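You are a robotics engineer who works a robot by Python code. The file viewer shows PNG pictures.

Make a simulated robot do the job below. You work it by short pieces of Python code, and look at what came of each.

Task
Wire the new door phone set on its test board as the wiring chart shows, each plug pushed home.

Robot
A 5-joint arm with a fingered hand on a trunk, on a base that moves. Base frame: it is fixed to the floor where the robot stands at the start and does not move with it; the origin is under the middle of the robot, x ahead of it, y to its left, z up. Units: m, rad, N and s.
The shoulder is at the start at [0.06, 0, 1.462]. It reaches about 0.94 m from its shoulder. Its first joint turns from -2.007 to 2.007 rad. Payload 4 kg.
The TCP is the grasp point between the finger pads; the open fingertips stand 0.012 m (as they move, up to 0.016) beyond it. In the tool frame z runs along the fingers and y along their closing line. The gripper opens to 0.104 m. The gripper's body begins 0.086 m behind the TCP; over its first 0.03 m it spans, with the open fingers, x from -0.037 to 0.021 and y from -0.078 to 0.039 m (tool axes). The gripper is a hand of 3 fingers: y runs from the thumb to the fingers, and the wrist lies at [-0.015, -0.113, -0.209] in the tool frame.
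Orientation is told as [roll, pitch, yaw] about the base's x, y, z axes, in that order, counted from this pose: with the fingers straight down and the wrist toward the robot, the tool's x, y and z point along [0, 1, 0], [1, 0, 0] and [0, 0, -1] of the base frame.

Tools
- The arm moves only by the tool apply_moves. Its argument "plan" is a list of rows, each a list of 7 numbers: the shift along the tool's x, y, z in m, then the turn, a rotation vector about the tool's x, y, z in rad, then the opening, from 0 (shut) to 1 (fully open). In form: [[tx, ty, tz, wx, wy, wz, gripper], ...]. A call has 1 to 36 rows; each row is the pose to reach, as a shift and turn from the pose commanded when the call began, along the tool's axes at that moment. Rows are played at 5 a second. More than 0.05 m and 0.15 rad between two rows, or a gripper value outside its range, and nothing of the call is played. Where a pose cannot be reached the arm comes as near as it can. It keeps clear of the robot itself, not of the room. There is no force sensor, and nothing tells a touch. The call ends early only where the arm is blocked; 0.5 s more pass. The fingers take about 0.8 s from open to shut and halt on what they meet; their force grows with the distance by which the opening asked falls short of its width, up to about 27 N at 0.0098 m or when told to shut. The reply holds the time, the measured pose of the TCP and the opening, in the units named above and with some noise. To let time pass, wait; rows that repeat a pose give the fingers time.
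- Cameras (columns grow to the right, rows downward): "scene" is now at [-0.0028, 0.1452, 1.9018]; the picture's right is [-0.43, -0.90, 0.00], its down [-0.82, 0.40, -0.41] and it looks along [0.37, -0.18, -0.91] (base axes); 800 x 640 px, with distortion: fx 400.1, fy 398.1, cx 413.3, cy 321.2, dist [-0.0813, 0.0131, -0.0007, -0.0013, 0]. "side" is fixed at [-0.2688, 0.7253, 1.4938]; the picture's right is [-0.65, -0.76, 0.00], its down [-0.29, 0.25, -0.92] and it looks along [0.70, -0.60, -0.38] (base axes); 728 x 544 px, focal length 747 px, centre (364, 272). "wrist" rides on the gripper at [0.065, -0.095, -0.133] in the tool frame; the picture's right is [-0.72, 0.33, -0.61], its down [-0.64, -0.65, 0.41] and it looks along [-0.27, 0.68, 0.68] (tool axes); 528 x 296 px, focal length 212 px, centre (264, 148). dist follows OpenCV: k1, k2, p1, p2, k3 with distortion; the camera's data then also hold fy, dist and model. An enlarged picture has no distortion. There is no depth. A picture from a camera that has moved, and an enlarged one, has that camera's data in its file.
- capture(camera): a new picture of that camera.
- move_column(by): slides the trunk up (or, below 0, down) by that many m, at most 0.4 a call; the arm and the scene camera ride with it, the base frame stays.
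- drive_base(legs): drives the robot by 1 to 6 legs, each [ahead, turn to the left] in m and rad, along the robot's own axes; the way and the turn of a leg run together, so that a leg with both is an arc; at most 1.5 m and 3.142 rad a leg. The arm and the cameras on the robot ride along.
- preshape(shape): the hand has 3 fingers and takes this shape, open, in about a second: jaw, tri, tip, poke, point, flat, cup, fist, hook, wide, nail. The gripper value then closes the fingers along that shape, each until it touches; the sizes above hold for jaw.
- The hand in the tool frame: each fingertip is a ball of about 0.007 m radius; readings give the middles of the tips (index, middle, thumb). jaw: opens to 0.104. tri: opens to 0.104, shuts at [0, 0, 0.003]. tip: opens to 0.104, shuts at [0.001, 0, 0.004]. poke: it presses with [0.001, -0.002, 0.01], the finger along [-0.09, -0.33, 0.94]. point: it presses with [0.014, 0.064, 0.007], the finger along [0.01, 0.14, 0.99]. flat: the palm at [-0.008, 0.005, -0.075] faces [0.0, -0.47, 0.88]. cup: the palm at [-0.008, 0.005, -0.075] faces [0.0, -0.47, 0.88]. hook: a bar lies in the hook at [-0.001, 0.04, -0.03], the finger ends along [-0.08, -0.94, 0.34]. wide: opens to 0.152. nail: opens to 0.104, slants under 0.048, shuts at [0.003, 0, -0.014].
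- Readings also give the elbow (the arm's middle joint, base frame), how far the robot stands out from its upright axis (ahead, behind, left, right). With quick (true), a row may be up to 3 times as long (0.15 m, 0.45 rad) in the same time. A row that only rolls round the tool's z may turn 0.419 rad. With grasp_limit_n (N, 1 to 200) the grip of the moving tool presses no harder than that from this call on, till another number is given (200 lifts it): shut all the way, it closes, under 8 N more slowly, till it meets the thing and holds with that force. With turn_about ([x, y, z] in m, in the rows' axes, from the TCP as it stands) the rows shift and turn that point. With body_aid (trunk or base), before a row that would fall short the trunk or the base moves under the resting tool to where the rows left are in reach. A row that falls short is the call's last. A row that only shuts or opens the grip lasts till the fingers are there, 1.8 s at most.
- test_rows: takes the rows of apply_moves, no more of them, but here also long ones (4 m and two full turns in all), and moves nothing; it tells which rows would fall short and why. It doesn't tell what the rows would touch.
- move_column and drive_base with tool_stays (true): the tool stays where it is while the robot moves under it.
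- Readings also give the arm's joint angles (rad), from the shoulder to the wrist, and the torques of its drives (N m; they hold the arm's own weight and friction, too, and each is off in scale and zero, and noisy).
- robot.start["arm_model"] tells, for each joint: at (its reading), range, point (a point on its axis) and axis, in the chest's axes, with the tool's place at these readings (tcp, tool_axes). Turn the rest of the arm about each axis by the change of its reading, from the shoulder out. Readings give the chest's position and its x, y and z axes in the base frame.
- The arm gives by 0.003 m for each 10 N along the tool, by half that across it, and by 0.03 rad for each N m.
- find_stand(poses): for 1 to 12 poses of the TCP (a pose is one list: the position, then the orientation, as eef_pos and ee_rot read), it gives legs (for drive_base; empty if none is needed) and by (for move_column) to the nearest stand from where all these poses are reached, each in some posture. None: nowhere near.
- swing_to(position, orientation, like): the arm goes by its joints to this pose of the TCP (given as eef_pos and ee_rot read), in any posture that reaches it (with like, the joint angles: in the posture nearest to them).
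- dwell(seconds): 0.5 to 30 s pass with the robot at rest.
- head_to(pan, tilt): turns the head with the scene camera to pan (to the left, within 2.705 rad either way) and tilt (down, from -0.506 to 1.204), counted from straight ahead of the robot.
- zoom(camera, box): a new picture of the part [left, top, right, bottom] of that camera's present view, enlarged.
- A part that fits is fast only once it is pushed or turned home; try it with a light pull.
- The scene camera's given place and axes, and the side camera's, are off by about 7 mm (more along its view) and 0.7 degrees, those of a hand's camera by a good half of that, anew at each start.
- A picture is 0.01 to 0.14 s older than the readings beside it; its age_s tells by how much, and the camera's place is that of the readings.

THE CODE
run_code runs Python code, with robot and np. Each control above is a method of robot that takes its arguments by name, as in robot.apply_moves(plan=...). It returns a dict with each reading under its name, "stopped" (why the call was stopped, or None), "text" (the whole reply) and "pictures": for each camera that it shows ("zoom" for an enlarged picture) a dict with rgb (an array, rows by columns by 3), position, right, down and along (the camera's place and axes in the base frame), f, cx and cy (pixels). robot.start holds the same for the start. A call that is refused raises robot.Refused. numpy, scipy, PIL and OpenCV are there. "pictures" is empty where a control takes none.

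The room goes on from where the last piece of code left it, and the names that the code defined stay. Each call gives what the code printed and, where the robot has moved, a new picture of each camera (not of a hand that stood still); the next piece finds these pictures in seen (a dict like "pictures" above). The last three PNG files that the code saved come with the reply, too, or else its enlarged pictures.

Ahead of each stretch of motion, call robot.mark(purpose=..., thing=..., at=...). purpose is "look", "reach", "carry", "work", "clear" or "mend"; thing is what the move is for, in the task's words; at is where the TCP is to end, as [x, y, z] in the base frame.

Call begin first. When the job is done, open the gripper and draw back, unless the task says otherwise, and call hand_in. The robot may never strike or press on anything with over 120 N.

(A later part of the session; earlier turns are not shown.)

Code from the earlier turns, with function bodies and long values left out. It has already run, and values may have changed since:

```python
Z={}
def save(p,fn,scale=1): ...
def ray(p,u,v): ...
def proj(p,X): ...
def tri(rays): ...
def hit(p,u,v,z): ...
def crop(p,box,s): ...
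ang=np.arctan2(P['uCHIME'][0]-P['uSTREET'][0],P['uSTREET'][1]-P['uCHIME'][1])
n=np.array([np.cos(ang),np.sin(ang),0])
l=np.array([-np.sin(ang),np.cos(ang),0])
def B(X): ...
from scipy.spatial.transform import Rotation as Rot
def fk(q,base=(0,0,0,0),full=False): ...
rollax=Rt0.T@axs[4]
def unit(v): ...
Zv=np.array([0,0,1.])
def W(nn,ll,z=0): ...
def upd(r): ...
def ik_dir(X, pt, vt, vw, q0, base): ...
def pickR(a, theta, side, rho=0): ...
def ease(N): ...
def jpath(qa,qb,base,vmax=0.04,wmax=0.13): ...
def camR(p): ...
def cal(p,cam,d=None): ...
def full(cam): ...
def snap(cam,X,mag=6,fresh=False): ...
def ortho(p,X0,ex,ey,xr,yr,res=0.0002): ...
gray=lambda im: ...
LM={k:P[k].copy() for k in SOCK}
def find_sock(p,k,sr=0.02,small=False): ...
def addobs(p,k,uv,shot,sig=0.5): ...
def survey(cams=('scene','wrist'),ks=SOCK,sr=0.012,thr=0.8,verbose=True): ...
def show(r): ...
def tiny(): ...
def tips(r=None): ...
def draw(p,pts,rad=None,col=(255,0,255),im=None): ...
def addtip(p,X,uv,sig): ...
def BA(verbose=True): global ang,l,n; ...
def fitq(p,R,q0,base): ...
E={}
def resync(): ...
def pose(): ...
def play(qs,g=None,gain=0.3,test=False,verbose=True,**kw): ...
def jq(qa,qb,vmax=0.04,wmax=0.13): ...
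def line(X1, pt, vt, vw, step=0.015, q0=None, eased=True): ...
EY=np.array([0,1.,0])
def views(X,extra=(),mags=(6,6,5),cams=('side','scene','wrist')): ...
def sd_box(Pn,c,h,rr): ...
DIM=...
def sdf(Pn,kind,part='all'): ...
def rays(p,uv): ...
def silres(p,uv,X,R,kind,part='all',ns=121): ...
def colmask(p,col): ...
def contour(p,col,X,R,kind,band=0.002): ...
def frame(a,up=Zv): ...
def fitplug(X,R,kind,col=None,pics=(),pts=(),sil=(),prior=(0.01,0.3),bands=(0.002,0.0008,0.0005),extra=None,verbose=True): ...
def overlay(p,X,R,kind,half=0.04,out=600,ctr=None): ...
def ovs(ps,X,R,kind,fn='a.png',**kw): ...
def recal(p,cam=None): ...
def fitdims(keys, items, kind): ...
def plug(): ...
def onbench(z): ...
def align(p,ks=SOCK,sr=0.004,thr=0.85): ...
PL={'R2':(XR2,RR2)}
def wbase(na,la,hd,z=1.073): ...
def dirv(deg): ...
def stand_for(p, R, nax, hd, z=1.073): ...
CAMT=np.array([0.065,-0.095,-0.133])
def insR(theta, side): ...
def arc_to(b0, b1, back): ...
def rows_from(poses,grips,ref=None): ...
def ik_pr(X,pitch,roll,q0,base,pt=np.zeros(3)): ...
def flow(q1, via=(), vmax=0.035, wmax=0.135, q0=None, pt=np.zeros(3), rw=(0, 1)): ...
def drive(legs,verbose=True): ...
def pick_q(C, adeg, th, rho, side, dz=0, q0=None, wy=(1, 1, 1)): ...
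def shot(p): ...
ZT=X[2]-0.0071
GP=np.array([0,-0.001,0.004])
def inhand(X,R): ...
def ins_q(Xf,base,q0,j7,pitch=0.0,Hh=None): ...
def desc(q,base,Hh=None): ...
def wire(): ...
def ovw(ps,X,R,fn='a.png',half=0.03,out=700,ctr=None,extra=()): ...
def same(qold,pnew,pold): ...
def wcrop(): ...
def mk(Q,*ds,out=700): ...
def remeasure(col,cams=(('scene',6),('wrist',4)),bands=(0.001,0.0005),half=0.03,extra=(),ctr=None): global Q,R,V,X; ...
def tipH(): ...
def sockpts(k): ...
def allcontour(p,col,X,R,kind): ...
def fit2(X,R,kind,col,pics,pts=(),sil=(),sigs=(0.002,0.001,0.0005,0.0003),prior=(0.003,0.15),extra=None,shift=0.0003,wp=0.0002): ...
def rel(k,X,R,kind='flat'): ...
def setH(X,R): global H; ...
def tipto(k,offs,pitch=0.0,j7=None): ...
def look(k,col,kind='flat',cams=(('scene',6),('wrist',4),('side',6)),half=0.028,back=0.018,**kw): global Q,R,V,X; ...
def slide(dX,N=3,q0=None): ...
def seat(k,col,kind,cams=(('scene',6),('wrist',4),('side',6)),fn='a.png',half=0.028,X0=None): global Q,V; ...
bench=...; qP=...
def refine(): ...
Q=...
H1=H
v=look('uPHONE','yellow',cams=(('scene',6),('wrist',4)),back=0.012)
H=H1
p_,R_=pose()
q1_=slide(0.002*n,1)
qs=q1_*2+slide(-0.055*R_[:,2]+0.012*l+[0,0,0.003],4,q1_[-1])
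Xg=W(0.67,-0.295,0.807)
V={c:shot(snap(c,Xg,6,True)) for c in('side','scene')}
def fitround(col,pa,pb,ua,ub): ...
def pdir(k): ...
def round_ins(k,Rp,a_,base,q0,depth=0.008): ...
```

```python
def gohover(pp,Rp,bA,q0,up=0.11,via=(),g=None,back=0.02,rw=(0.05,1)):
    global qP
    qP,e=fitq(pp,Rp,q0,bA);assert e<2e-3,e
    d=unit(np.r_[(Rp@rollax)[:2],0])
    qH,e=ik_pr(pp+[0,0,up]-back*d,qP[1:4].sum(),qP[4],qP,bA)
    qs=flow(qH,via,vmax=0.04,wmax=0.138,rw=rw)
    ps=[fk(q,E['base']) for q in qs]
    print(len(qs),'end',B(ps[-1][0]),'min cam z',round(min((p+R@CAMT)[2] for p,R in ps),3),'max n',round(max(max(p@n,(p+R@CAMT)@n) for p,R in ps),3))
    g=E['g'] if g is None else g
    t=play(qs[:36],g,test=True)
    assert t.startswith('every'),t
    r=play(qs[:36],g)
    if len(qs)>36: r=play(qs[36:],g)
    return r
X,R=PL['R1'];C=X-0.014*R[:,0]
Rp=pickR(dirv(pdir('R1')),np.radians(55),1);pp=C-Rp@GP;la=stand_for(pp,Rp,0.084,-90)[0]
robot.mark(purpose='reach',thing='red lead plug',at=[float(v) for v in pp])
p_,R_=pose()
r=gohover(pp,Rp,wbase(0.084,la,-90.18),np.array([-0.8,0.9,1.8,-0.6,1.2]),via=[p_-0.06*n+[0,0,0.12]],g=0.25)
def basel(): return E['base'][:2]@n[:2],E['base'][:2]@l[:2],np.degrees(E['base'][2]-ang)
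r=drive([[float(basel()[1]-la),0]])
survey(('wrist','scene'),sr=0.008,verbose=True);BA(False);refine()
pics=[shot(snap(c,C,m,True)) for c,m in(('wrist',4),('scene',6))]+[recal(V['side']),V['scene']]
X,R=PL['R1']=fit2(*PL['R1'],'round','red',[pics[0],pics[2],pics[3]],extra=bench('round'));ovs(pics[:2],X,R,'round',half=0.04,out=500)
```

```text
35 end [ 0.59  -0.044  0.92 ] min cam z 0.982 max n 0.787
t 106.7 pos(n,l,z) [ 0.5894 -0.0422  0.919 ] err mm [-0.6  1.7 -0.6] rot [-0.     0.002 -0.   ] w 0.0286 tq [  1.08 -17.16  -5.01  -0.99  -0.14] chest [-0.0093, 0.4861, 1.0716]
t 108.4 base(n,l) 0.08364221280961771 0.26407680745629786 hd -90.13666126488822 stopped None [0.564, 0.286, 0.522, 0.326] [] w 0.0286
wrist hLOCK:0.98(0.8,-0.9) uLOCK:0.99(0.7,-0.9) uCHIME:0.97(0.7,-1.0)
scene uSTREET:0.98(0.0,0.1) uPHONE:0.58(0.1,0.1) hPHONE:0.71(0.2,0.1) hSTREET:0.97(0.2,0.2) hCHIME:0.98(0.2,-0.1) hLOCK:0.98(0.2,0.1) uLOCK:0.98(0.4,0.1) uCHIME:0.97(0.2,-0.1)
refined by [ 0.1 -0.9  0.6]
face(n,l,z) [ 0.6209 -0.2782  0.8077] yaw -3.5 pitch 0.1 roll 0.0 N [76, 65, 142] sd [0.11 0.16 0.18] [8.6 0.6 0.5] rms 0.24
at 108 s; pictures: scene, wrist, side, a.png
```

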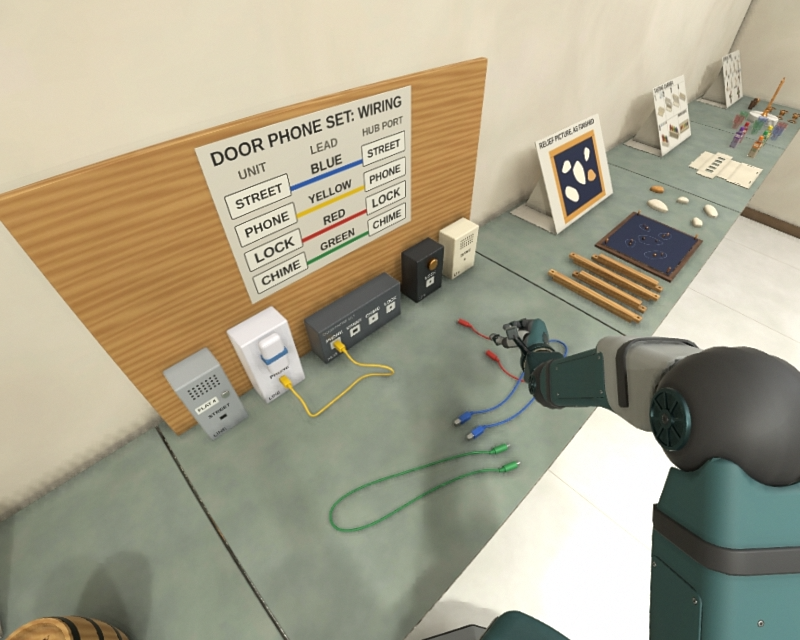

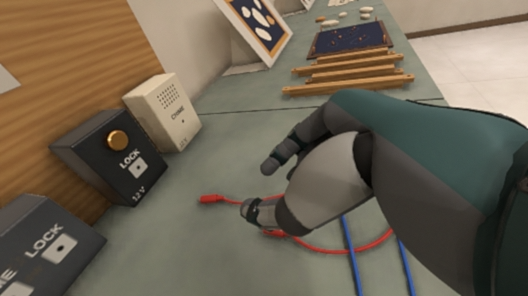

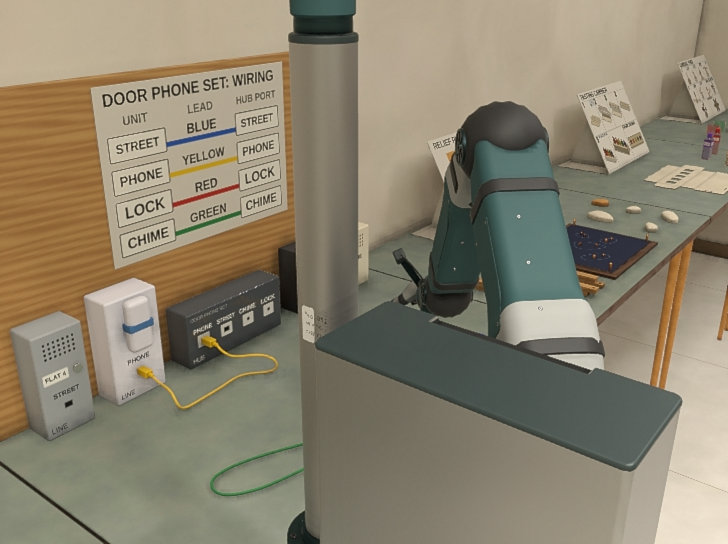

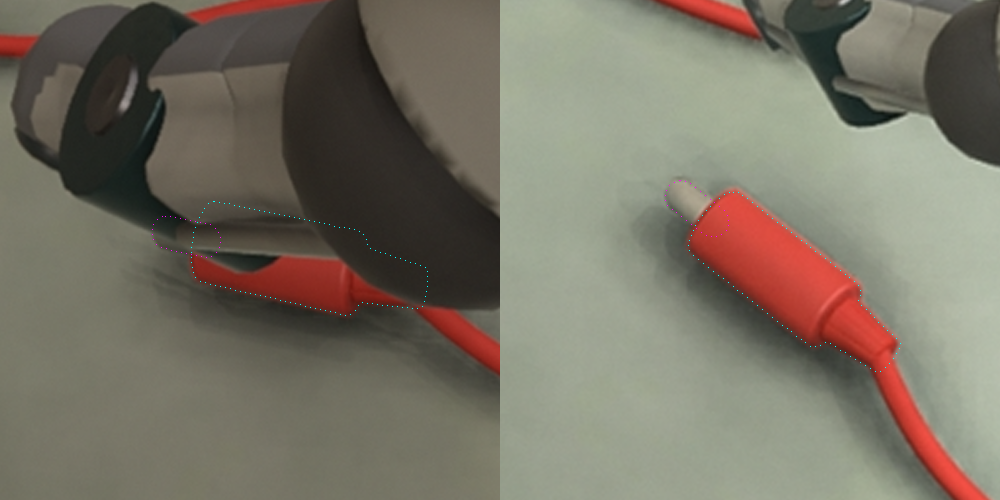

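```python
C=X-0.0145*R[:,0];C[2]=ZT+0.0058;a=dirv(pdir('R1'))
qP,e=ik_dir(C,GP,EY,-np.cross(Zv,a),E['q'],E['base']);p_,R_=fk(qP,E['base']);print(e,'theta',np.degrees(np.arctan2(R_[:,2]@a,-R_[2,2])))
qs=flow(qP,[C+[0,0,0.08],C+[0,0,0.03]],pt=GP,vmax=0.02)
r=play(qs+[qs[-1]]*3,[0.235]*(len(qs)+1)+[0,0],grasp_limit_n=9,gain=0);print(r['fingertips'])
setH(X,R)
def rlook(col,cams=(('scene',6),('wrist',4)),fn='a.png',**kw):
    global X,R,V,Q
    survey(('wrist','scene'),sr=0.006,verbose=False);BA(False)
    X,R=plug();V={c:snap(c,X,m,True) for c,m in cams};V={c:shot(p) for c,p in V.items() if p is not None}
    X,R=fit2(X,R,'round',col,list(V.values()),**kw);h=inhand(X,R);aa=h['R'][:,0];up=np.array([abs(aa[2])*np.sign(aa[0]),0,-abs(aa[0])])
    print('axis above GP mm',round((h['p']-GP)@up*1e3,1),'face ahead mm',round((h['p']-GP)@aa*1e3,1))
    Q=ovs(list(V.values()),X,R,'round',fn,half=0.03,out=600)
rlook('red')
```

```text
2.1484312933057894e-08 theta 55.308391955568794
t 111.4 pos(n,l,z) [ 0.6008 -0.2788  0.8099] err mm [-2.4 -0.7  0.9] rot [-0.001  0.    -0.003] w 0.0078 tq [  0.35 -18.78  -3.81  -0.82  -0.14] chest [0.0307, 0.2751, 1.0723]
[[0.0001, 0.0099, 0.0043], [-0.0091, -0.0038, -0.0486], [0.0006, -0.0137, 0.0022]]
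face(n,l,z) [ 0.6207 -0.2781  0.8076] yaw -0.2 pitch -0.1 roll 0.0 N [93, 88] sd [0.42 0.39 0.57] [8.6 2.4 1.9] rms 0.3
in hand face [ 0.0094 -0.002   0.0176] theta 55.4 psi -3.4 roll -86.6 centre [ 0.0023 -0.0013  0.0073]
axis above GP mm 0.0 face ahead mm 16.6
at 111 s; pictures: scene, wrist, side, a.png
```

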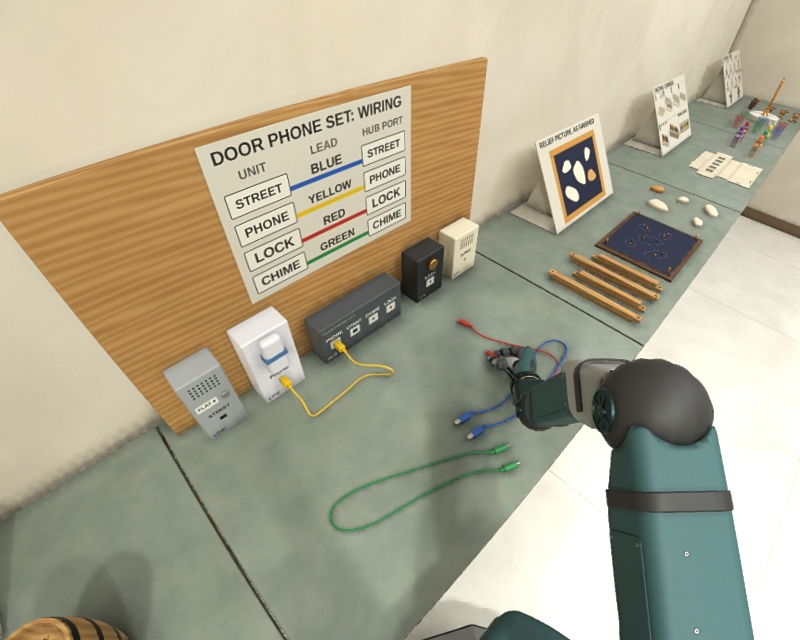

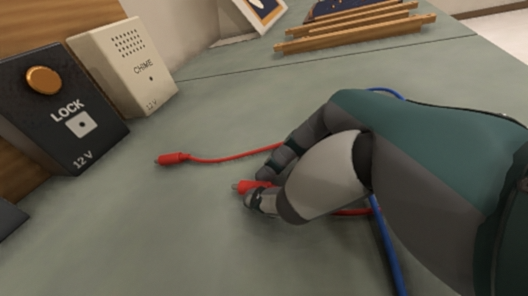

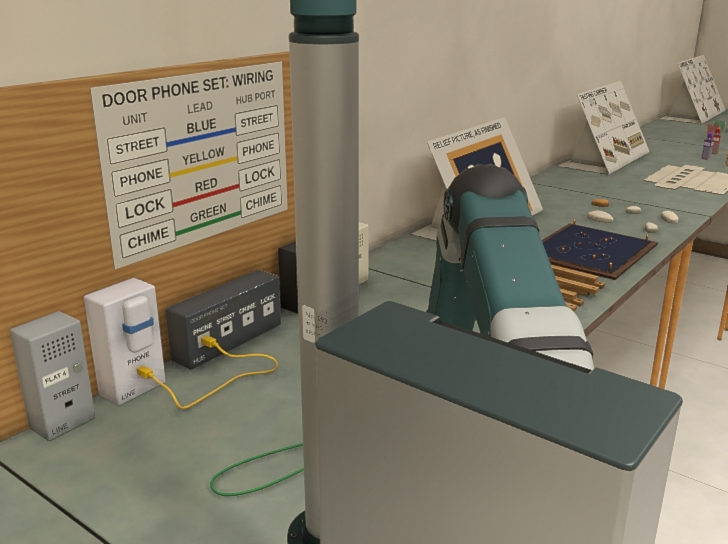

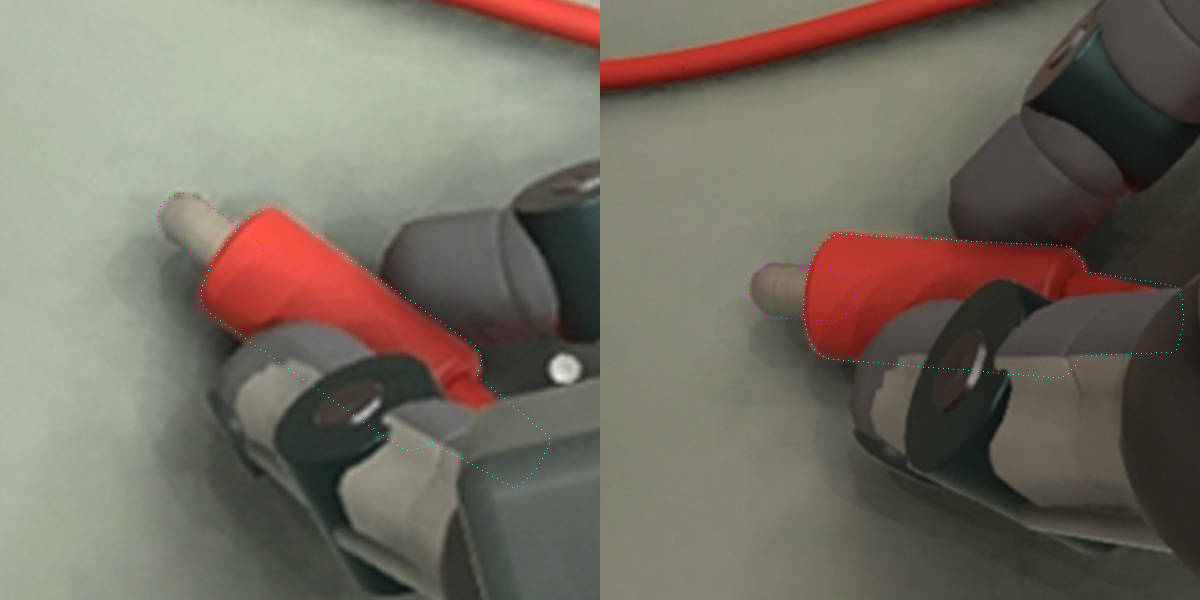

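```python
setH(X,R)
robot.mark(purpose='carry',thing='red plug to hub LOCK port',at=[float(v) for v in LM['hLOCK']-0.018*n])
def rq(k,off,q0=None,Hh=None,aim=None):
    Hh=Hh or H
    q,e=ik_dir(LM[k]+W(*np.array(off)*1e-3),Hh['p']+DIM['pin']*Hh['R'][:,0],Hh['R'][:,0],n if aim is None else aim,E['q'] if q0 is None else q0,E['base']);assert e<3e-4,e
    return q
qI=rq('hLOCK',(-10,0,0),np.array([-1.06,1.3,0.75,0.26,1.6]));print(desc(qI,E['base']));print(desc(rq('hLOCK',(17,0,0),qI),E['base']))
p_,R_=pose();pI=fk(qI,E['base'])[0]
path=flow(qI,[p_+[0,0,0.05]+0.01*n,pI-0.08*n+[0,0,0.003]],vmax=0.016,wmax=0.1);print(len(path))
r=play(path[:9],0,gain=0);print(r['fingertips'])
rlook('red')
```

```text
{'yaw': -0.0, 'pitch': -0.0, 'roll': 26.8, 'reach': 0.659, 'q': array([-1.042,  1.223,  0.889,  0.223,  1.627])}
{'yaw': 0.0, 'pitch': 0.0, 'roll': 27.9, 'reach': 0.683, 'q': array([-1.058,  1.353,  0.625,  0.367,  1.651])}
18
t 113.7 pos(n,l,z) [ 0.7004 -0.2264  0.8523] err mm [-1.9 -0.   0.8] rot [ 0.002  0.003 -0.001] w 0.0091 tq [  0.58 -19.63  -5.06  -0.79  -0.16] chest [0.0309, 0.275, 1.0724]
[[0.0001, 0.0099, 0.0043], [-0.0084, -0.0046, -0.0547], [0.0006, -0.0137, 0.0022]]
face(n,l,z) [ 0.7199 -0.2258  0.8506] yaw 0.3 pitch 1.2 roll 15.4 N [] sd [3. 3. 3.] [8.6 8.6 8.6] rms 0.0
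in hand face [ 0.0093 -0.001   0.0172] theta 55.3 psi -3.3 roll -86.6 centre [ 0.0022 -0.0003  0.007 ]
axis above GP mm 0.1 face ahead mm 16.2
at 117 s; pictures: scene, wrist, side, a.png
```

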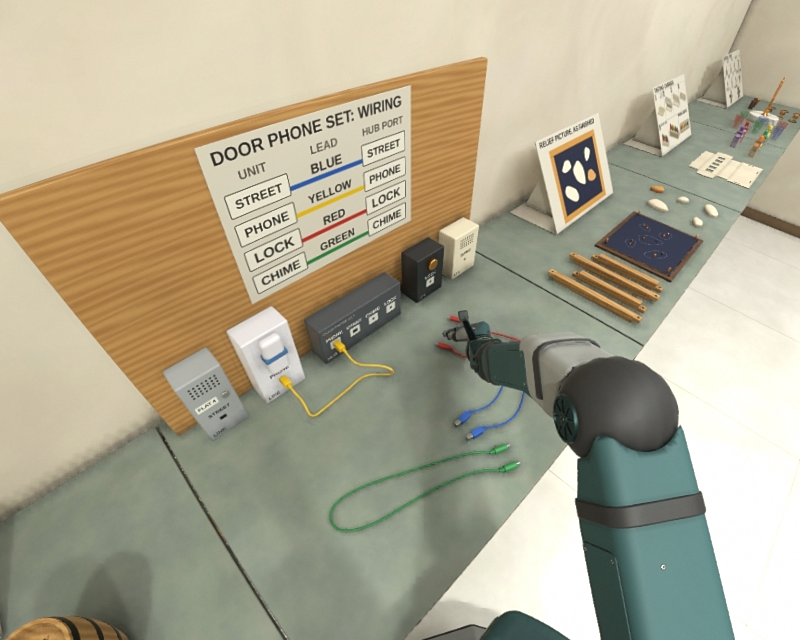

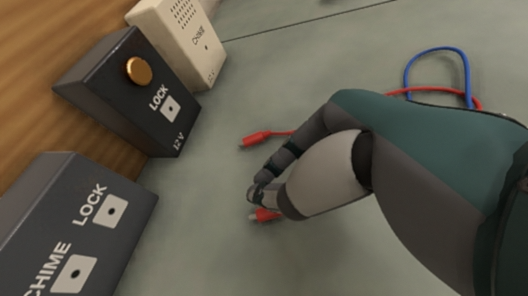

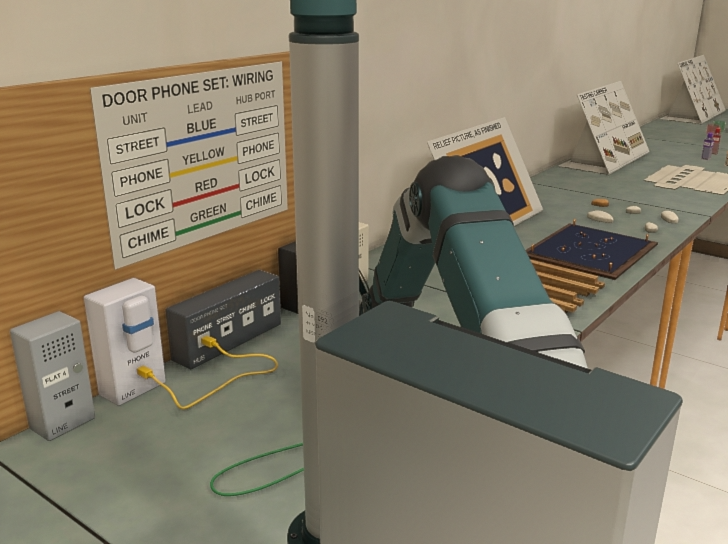

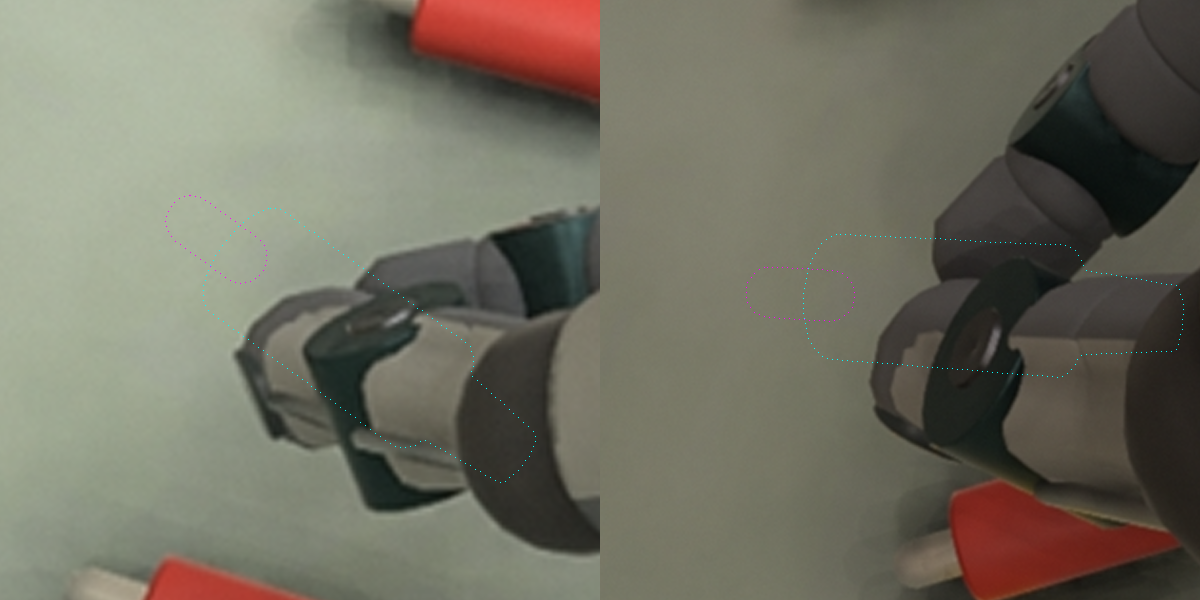

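```python
survey(('wrist','scene'),sr=0.006,verbose=False);BA(False);refine()
sc=shot(snap('scene',W(0.715,-0.27,0.81),6,True));w=shot(snap('wrist',W(0.715,-0.25,0.807),3,True))
save(sc,'a.png');save(w,'b.png',2)
print(Z.keys())
```

```text
refined by [-1.6 -0.3  0.6]
dict_keys(['s_hub', 's_yr', 's_bg', 'c_hub', 'c_yr', 'c_bg', 's_u1', 's_u2', 'c_u1', 'c_u2', 's_cross', 'w_0', 'c_legs', 's_rob', 's_hand', 'side_hand1', 'wrist_hand1', 'side_hand2', 'base', 'wr2', 'sr2', 'legs'])
at 117 s; pictures: a.png, b.png
```

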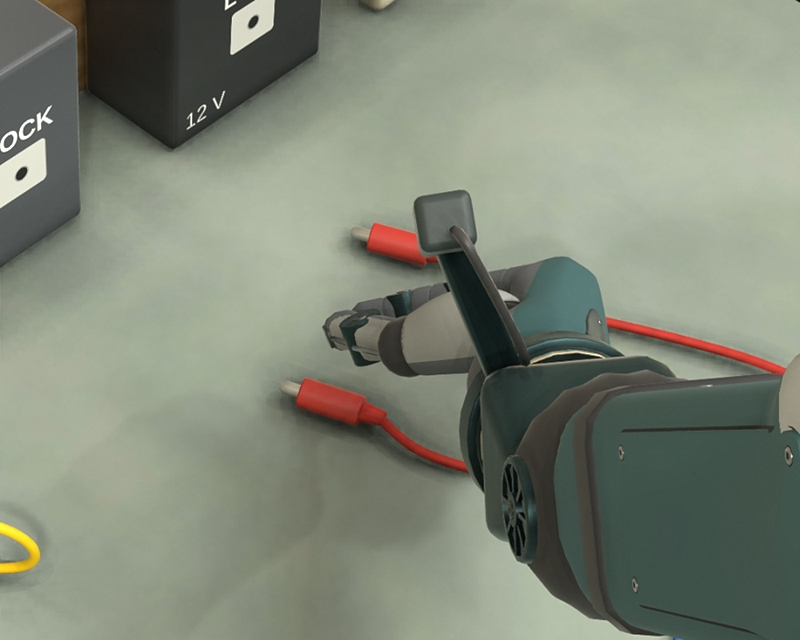

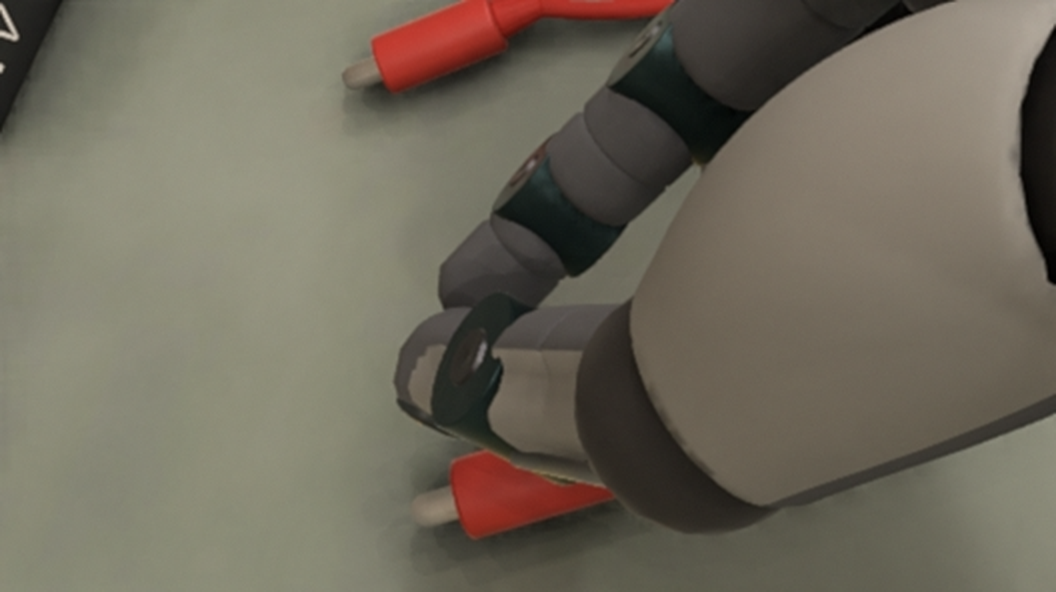

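```python
def fitround1(col,p,ub,ue,others=()):
    zz=ZT+0.0063;Xb_,Xe=hit(p,*ub,zz),hit(p,*ue,zz);aa=unit(Xb_-Xe)
    return fit2(Xb_-0.0068*aa,frame(aa),'round',col,[p,*others],extra=bench('round'))
PL['R1']=fitround1('red',sc,(288,386),(385,418),[w])
PL['R2']=fitround1('red',sc,(358,233),(452,260),[w])
ovs([sc,w],*PL['R1'],'round',half=0.035,out=450);ovs([sc,w],*PL['R2'],'round','b.png',half=0.035,out=450)
for k in('R1','R2'):
    X,R=PL[k];C=X-0.014*R[:,0];a=dirv(pdir(k))
    q,e=ik_dir(C,GP,EY,-np.cross(Zv,a),E['q'],E['base']);p_,R_=fk(q,E['base']);print(k,e,'theta',np.degrees(np.arctan2(R_[:,2]@a,-R_[2,2])))
```

```text
face(n,l,z) [ 0.7183 -0.2135  0.8072] yaw 22.3 pitch 0.2 roll -0.0 N [170, 126] sd [0.12 0.12 0.23] [8.6 0.8 0.6] rms 0.24
face(n,l,z) [ 0.7577 -0.3006  0.8076] yaw 24.4 pitch -0.1 roll 0.0 N [126, 156] sd [0.33 0.29 0.43] [8.6 1.  0.9] rms 0.22
R1 2.4197768071974394e-09 theta 26.605324642361282
R2 2.0576808416726213e-10 theta 21.181653932143025
at 117 s; pictures: a.png, b.png
```

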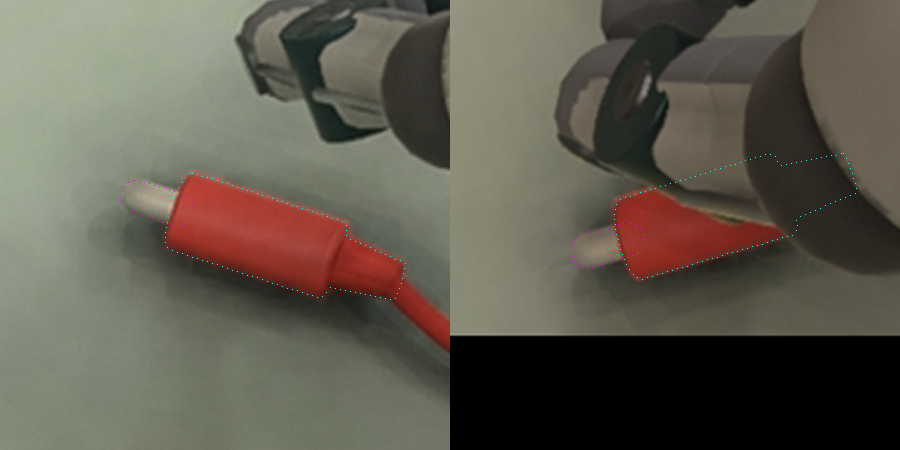

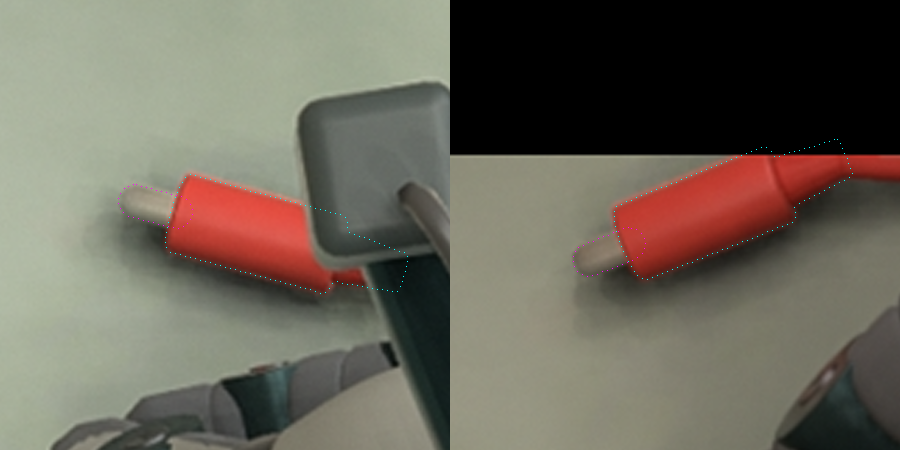

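```python
X,R=PL['R1'];C=X-0.014*R[:,0]
Rp=pickR(dirv(pdir('R1')),np.radians(52),1);pp=C-Rp@GP;la=stand_for(pp,Rp,0.084,-90)[0];print(la)
robot.mark(purpose='mend',thing='red lead plug',at=[float(v) for v in pp])
p_,R_=pose()
r=gohover(pp,Rp,wbase(0.084,la,-90.15),np.array([-1.2,0.9,1.8,-0.6,1.2]),up=0.09,via=[p_+[0,0,0.06]],g=0.235,back=0.03)
r=drive([[float(basel()[1]-la),0]])
survey(('wrist','scene'),sr=0.008,verbose=True);BA(False);refine()
pics=[shot(snap(c,C,m,True)) for c,m in(('wrist',4),('scene',6),('side',6))]
X,R=PL['R1']=fit2(*PL['R1'],'round','red',pics,extra=bench('round'));ovs(pics,X,R,'round',half=0.04,out=450)
```

```text
0.040682760839789445
9 end [0.675 0.014 0.899] min cam z 1.014 max n 0.7
t 119.3 pos(n,l,z) [0.6765 0.0107 0.8991] err mm [ 1.9 -2.9  0. ] rot [-0.002 -0.001  0.002] w 0.0253 tq [  0.44 -15.24  -4.2   -0.82  -0.12] chest [0.0308, 0.2749, 1.0724]
t 121.3 base(n,l) 0.08300449234198572 0.04175588881881493 hd -90.34270823185108 stopped None [0.32, 0.286, 0.616, 0.326] [] w 0.0253
wrist hPHONE:0.44(1.3,-0.9) hSTREET:0.99(1.3,-0.9) hCHIME:0.99(1.1,-0.9) hLOCK:0.99(0.9,-0.9) uLOCK:0.99(0.7,-1.0) uCHIME:0.96(0.4,-1.1)
scene uSTREET:0.98(-0.1,0.2) uPHONE:0.55(-0.1,0.2) hPHONE:0.70(-0.0,0.2) hSTREET:0.98(-0.0,0.1) hCHIME:0.98(0.0,0.3) hLOCK:0.98(0.0,0.3) uLOCK:0.98(0.1,0.2) uCHIME:0.98(0.1,0.4)
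refined by [ 1.   0.3 -0.1]
face(n,l,z) [ 0.7182 -0.2136  0.8071] yaw 22.5 pitch 0.2 roll -0.0 N [143, 150] sd [0.12 0.13 0.15] [8.6 0.5 0.6] rms 0.14
at 121 s; pictures: scene, wrist, side, a.png
```

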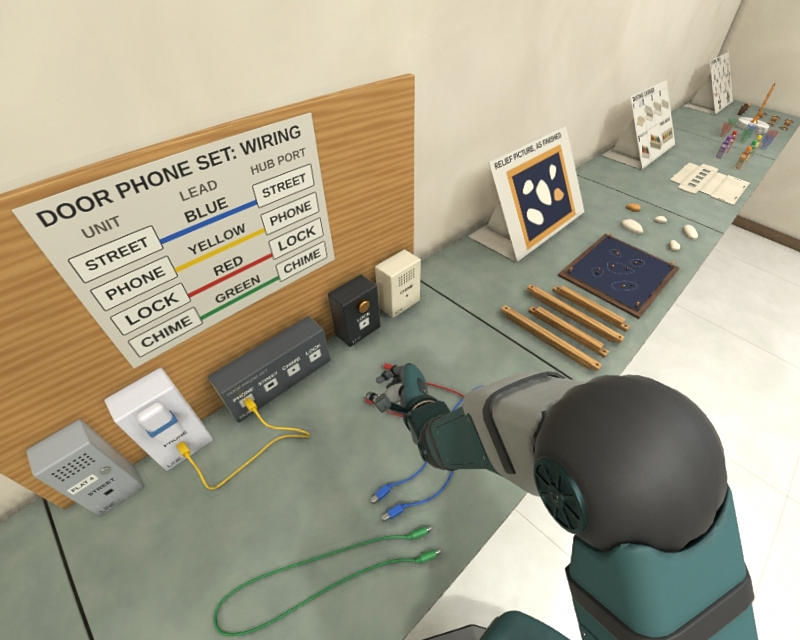

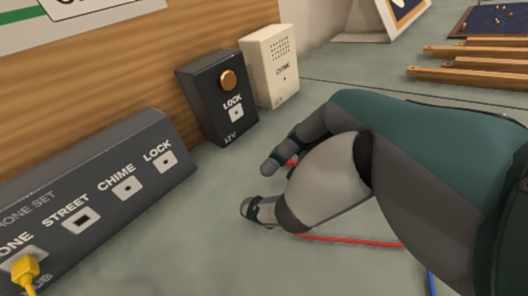

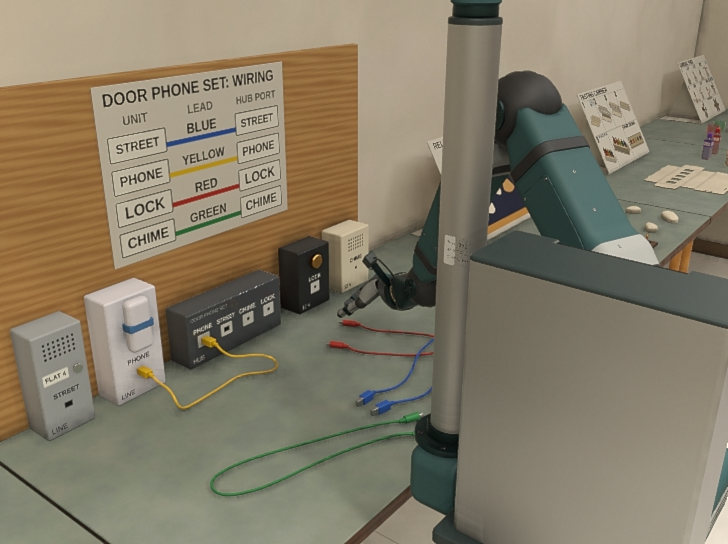

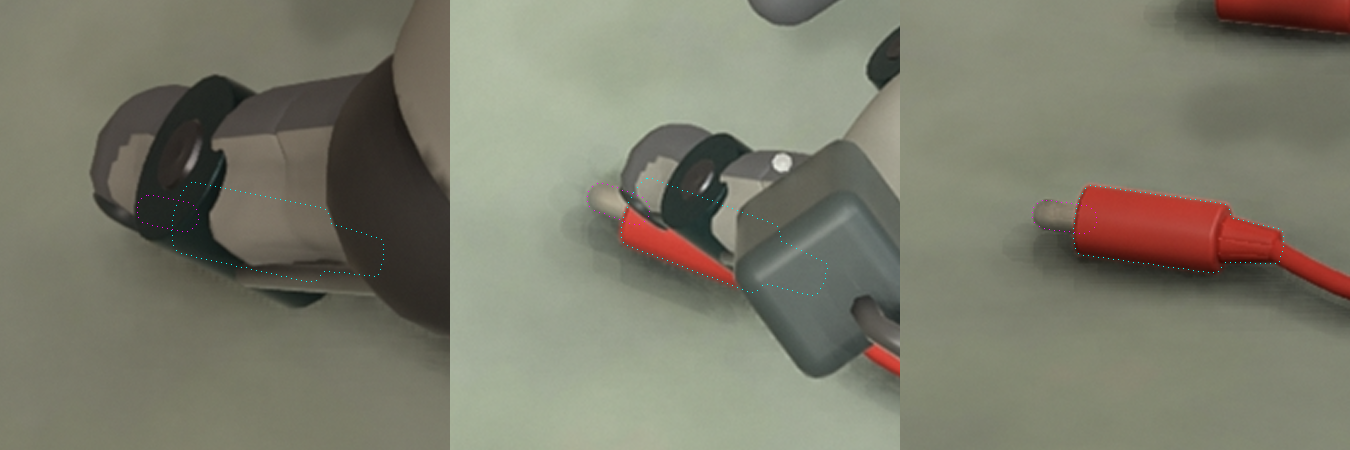

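```python
import time
C=X-0.014*R[:,0];C[2]=ZT+0.0058;a=dirv(pdir('R1'))
qP,e=ik_dir(C,GP,EY,-np.cross(Zv,a),E['q'],E['base']);p_,R_=fk(qP,E['base']);print(e,'theta',np.degrees(np.arctan2(R_[:,2]@a,-R_[2,2])))
qs=flow(qP,[C+[0,0,0.07],C+[0,0,0.03]],pt=GP,vmax=0.02)
qD=slide(np.array([0,0,-0.002]),1,qP)[0]
r=play(qs+[qP]*3+[qD]*2,[0.2]*(len(qs)+1)+[0]*4,grasp_limit_n=4,gain=0);print(r['fingertips'])
setH(X,R);rlook('red',cams=(('scene',6),('wrist',4),('side',6)))
sb0=proj(full('side'),X);box_s=[int(sb0[0]-60),int(sb0[1]-45),int(sb0[0]+61),int(sb0[1]+46)]
def grab():
    s_=robot.zoom(camera='side',box=box_s)['pictures']['zoom'];w_=robot.zoom(camera='wrist',box=[212,160,300,209])['pictures']['zoom'];return s_,w_
def cen(w_):
    m=colmask(w_,'red')[:,:230]>1;yy,xx=np.nonzero(m);return (round(xx.min(),1),round(yy[xx<xx.min()+25].mean(),1),m.sum()) if m.sum()>50 else None
seq=[grab()];print(cen(seq[0][1]))
qU=slide(np.array([0,0,0.009]),1)[0]
r=play([qU],0,gain=0);seq.append(grab());c0=cen(seq[-1][1]);print(r['t'],c0)
for i in range(7):
    r=upd(robot.dwell(seconds=0.7));seq.append(grab());c=cen(seq[-1][1]);print(r['t'],r['width'],c)
    if c is None or abs(c[1]-c0[1])>14: break
save(np.vstack([np.hstack([crop(s_,(290,215,450,335),2) for s_,w_ in seq[i:i+5]]+[np.zeros((240,320,3))]*(5-len(seq[i:i+5]))) for i in range(0,len(seq),5)]),'b.png')
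```

```text
1.6396425834209105e-10 theta 51.36206086204188
t 124.3 pos(n,l,z) [ 0.7018 -0.2183  0.81  ] err mm [-0.9  2.8  2.7] rot [ 0.002 -0.005 -0.   ] w 0.0106 tq [  0.36 -16.    -2.44  -0.2   -0.24] chest [0.0732, 0.0584, 1.0725]
[[0.0012, 0.01, 0.0044], [-0.0091, -0.0049, -0.0499], [0.0022, -0.0136, 0.003]]
face(n,l,z) [ 0.7175 -0.2111  0.8068] yaw 23.3 pitch -0.0 roll -0.0 N [127, 109, 81] sd [0.12 0.13 0.18] [8.6 1.2 0.8] rms 0.17
in hand face [ 0.0082 -0.0006  0.0155] theta 51.7 psi -0.8 roll -89.2 centre [ 0.0004 -0.0005  0.0057]
axis above GP mm -0.7 face ahead mm 14.1
(np.int64(165), np.float64(160.7), np.int64(4713))
t 125.0 pos(n,l,z) [ 0.7024 -0.2181  0.8174] err mm [-0.3  3.   1.1] rot [ 0.004 -0.004 -0.002] w 0.0083 tq [  0.55 -17.76  -4.15  -0.94  -0.11] chest [0.0736, 0.0583, 1.0724]
125.0 (np.int64(168), np.float64(170.3), np.int64(4608))
125.7 0.0083 (np.int64(168), np.float64(170.4), np.int64(4633))
126.4 0.0083 (np.int64(168), np.float64(170.4), np.int64(4635))
127.1 0.0085 (np.int64(168), np.float64(169.0), np.int64(4527))
127.8 0.0085 (np.int64(168), np.float64(168.6), np.int64(4502))
128.5 0.0085 (np.int64(168), np.float64(168.6), np.int64(4505))
129.2 0.0085 (np.int64(168), np.float64(168.6), np.int64(4505))
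129.9 0.0085 (np.int64(168), np.float64(168.6), np.int64(4502))
at 130 s; pictures: scene, wrist, side, a.png, b.png
```

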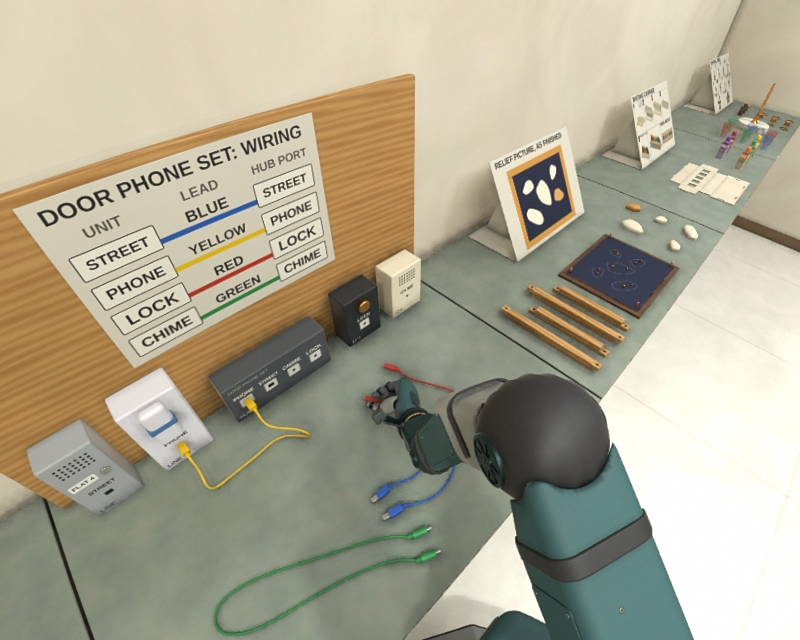

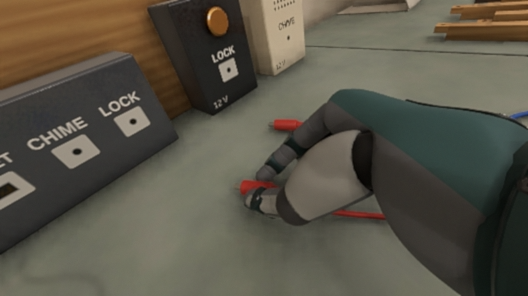

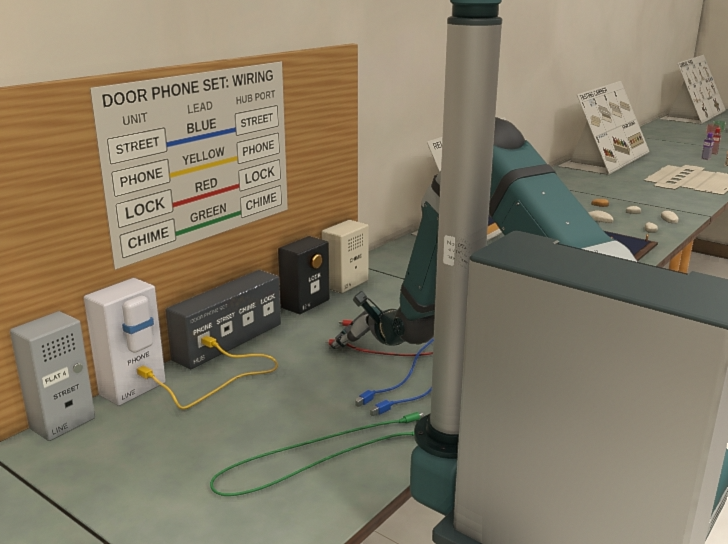

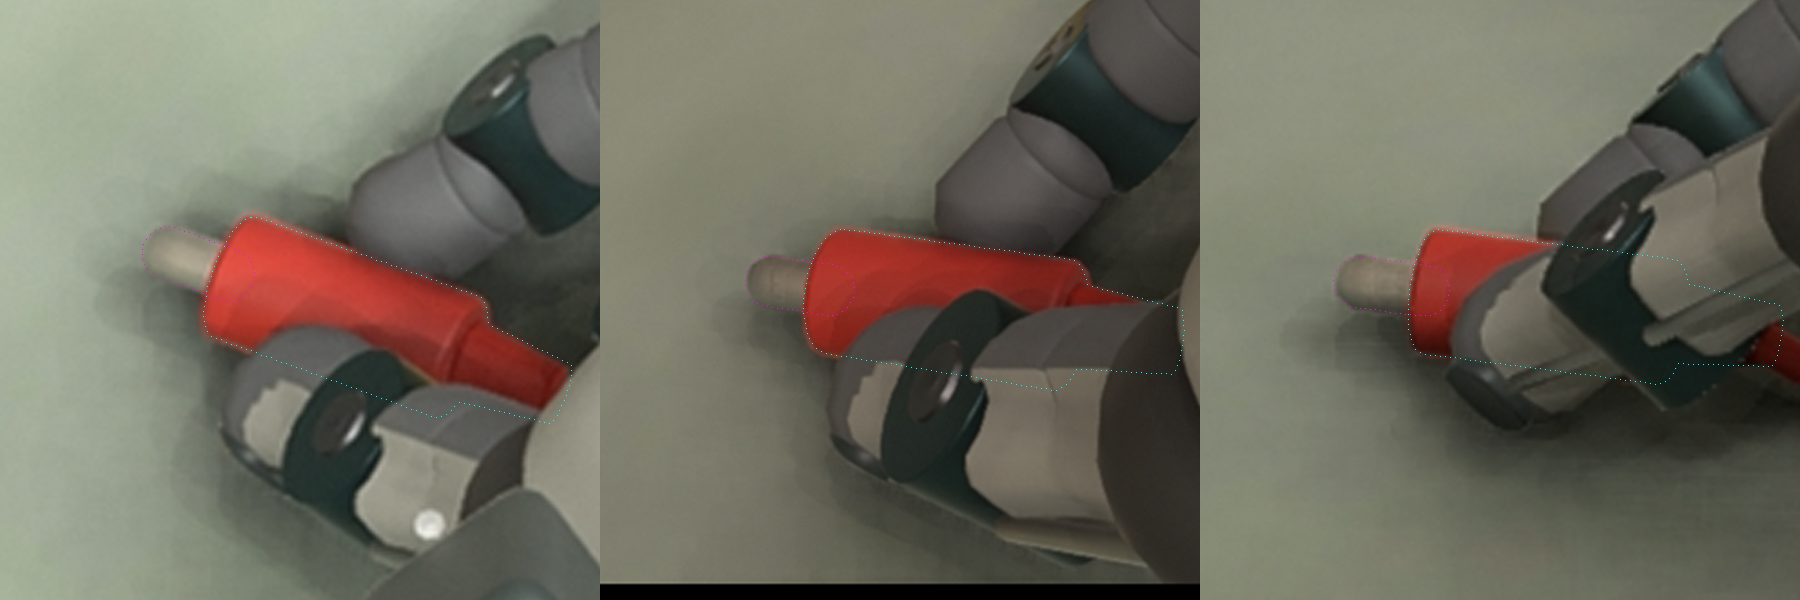

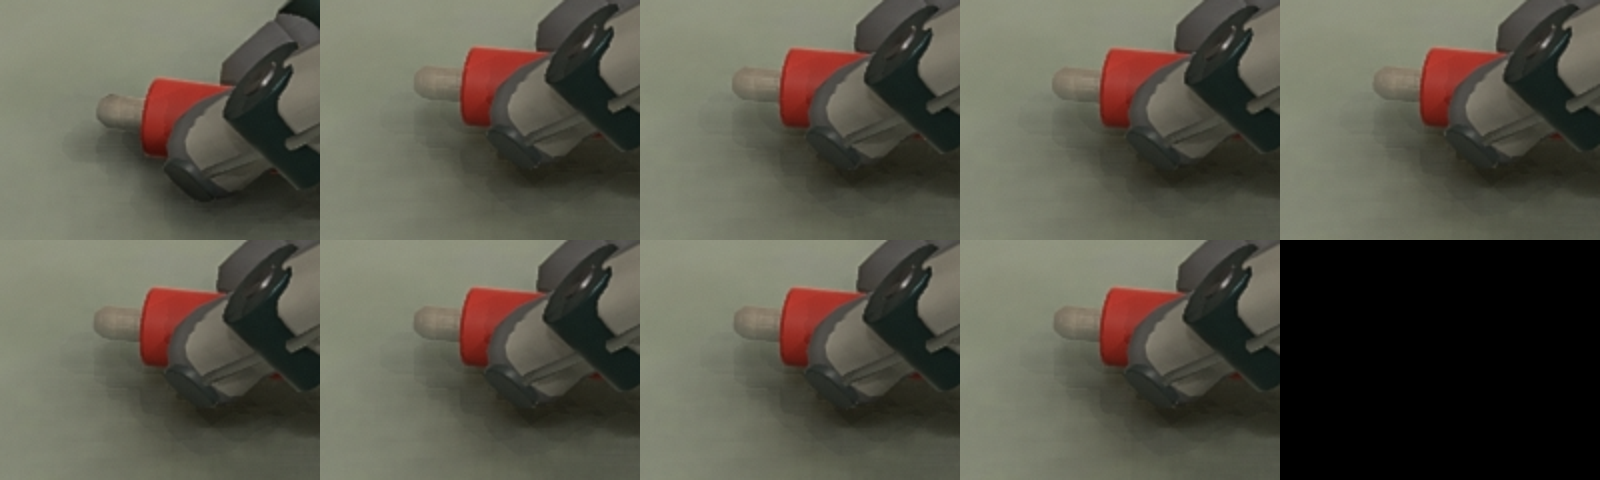

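```python
H=dict(p=H['p'],R=H['R']);p_,R_=pose();H['p']=R_.T@(X+[0,0,0.0055]-p_)
rlook('red',cams=(('scene',6),('wrist',4),('side',6)));setH(X,R)
robot.mark(purpose='carry',thing='red plug to hub LOCK port',at=[float(v) for v in LM['hLOCK']-0.016*n])
qI=rq('hLOCK',(-8,0,0),np.array([-1.3,1.2,0.9,0.26,1.8]));print(desc(qI,E['base']));print(desc(rq('hLOCK',(17,0,0),qI),E['base']))
p_,R_=pose();pI=fk(qI,E['base'])[0]
path=flow(qI,[p_+[0,0,0.035]+0.015*n,pI-0.05*n+[0,0,0.002]],vmax=0.018,wmax=0.11);print(len(path))
r=play(path,0,gain=0);print(r['fingertips'])
look('hLOCK','red','round',back=0.02)
```

```text
face(n,l,z) [ 0.7176 -0.2107  0.8126] yaw 25.4 pitch -0.8 roll 0.0 N [129, 109, 78] sd [0.12 0.14 0.18] [8.6 1.2 0.8] rms 0.16
in hand face [ 0.0068 -0.0013  0.0159] theta 52.4 psi -3.0 roll -87.0 centre [-0.0008 -0.0007  0.006 ]
axis above GP mm -1.8 face ahead mm 13.6
{'yaw': -0.0, 'pitch': -0.0, 'roll': 40.3, 'reach': 0.597, 'q': array([-1.308,  0.993,  1.306,  0.172,  1.931])}
{'yaw': 0.0, 'pitch': 0.0, 'roll': 40.7, 'reach': 0.621, 'q': array([-1.317,  1.063,  1.163,  0.247,  1.942])}
11
t 132.4 pos(n,l,z) [ 0.8234 -0.1934  0.8508] err mm [-0.5  0.6 -0. ] rot [-0.001 -0.001  0.   ] w 0.0084 tq [  0.09 -20.55  -5.87  -0.74  -0.19] chest [0.0737, 0.0584, 1.0725]
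[[0.0008, 0.0107, 0.0041], [-0.0079, -0.0029, -0.053], [0.001, -0.0131, 0.0033]]
face(n,l,z) [ 0.8419 -0.1894  0.8502] yaw 0.0 pitch -0.0 roll 40.3 N [] sd [3. 3. 3.] [8.6 8.6 8.6] rms 0.0
tip - socket (n,l,z) mm [-8.08  0.06  0.06]
in hand face [ 0.0089 -0.0035  0.0163] theta 52.1 psi -2.8 roll -87.2 centre [ 0.0012 -0.0029  0.0064]
at 135 s; pictures: scene, wrist, side, a.png
```

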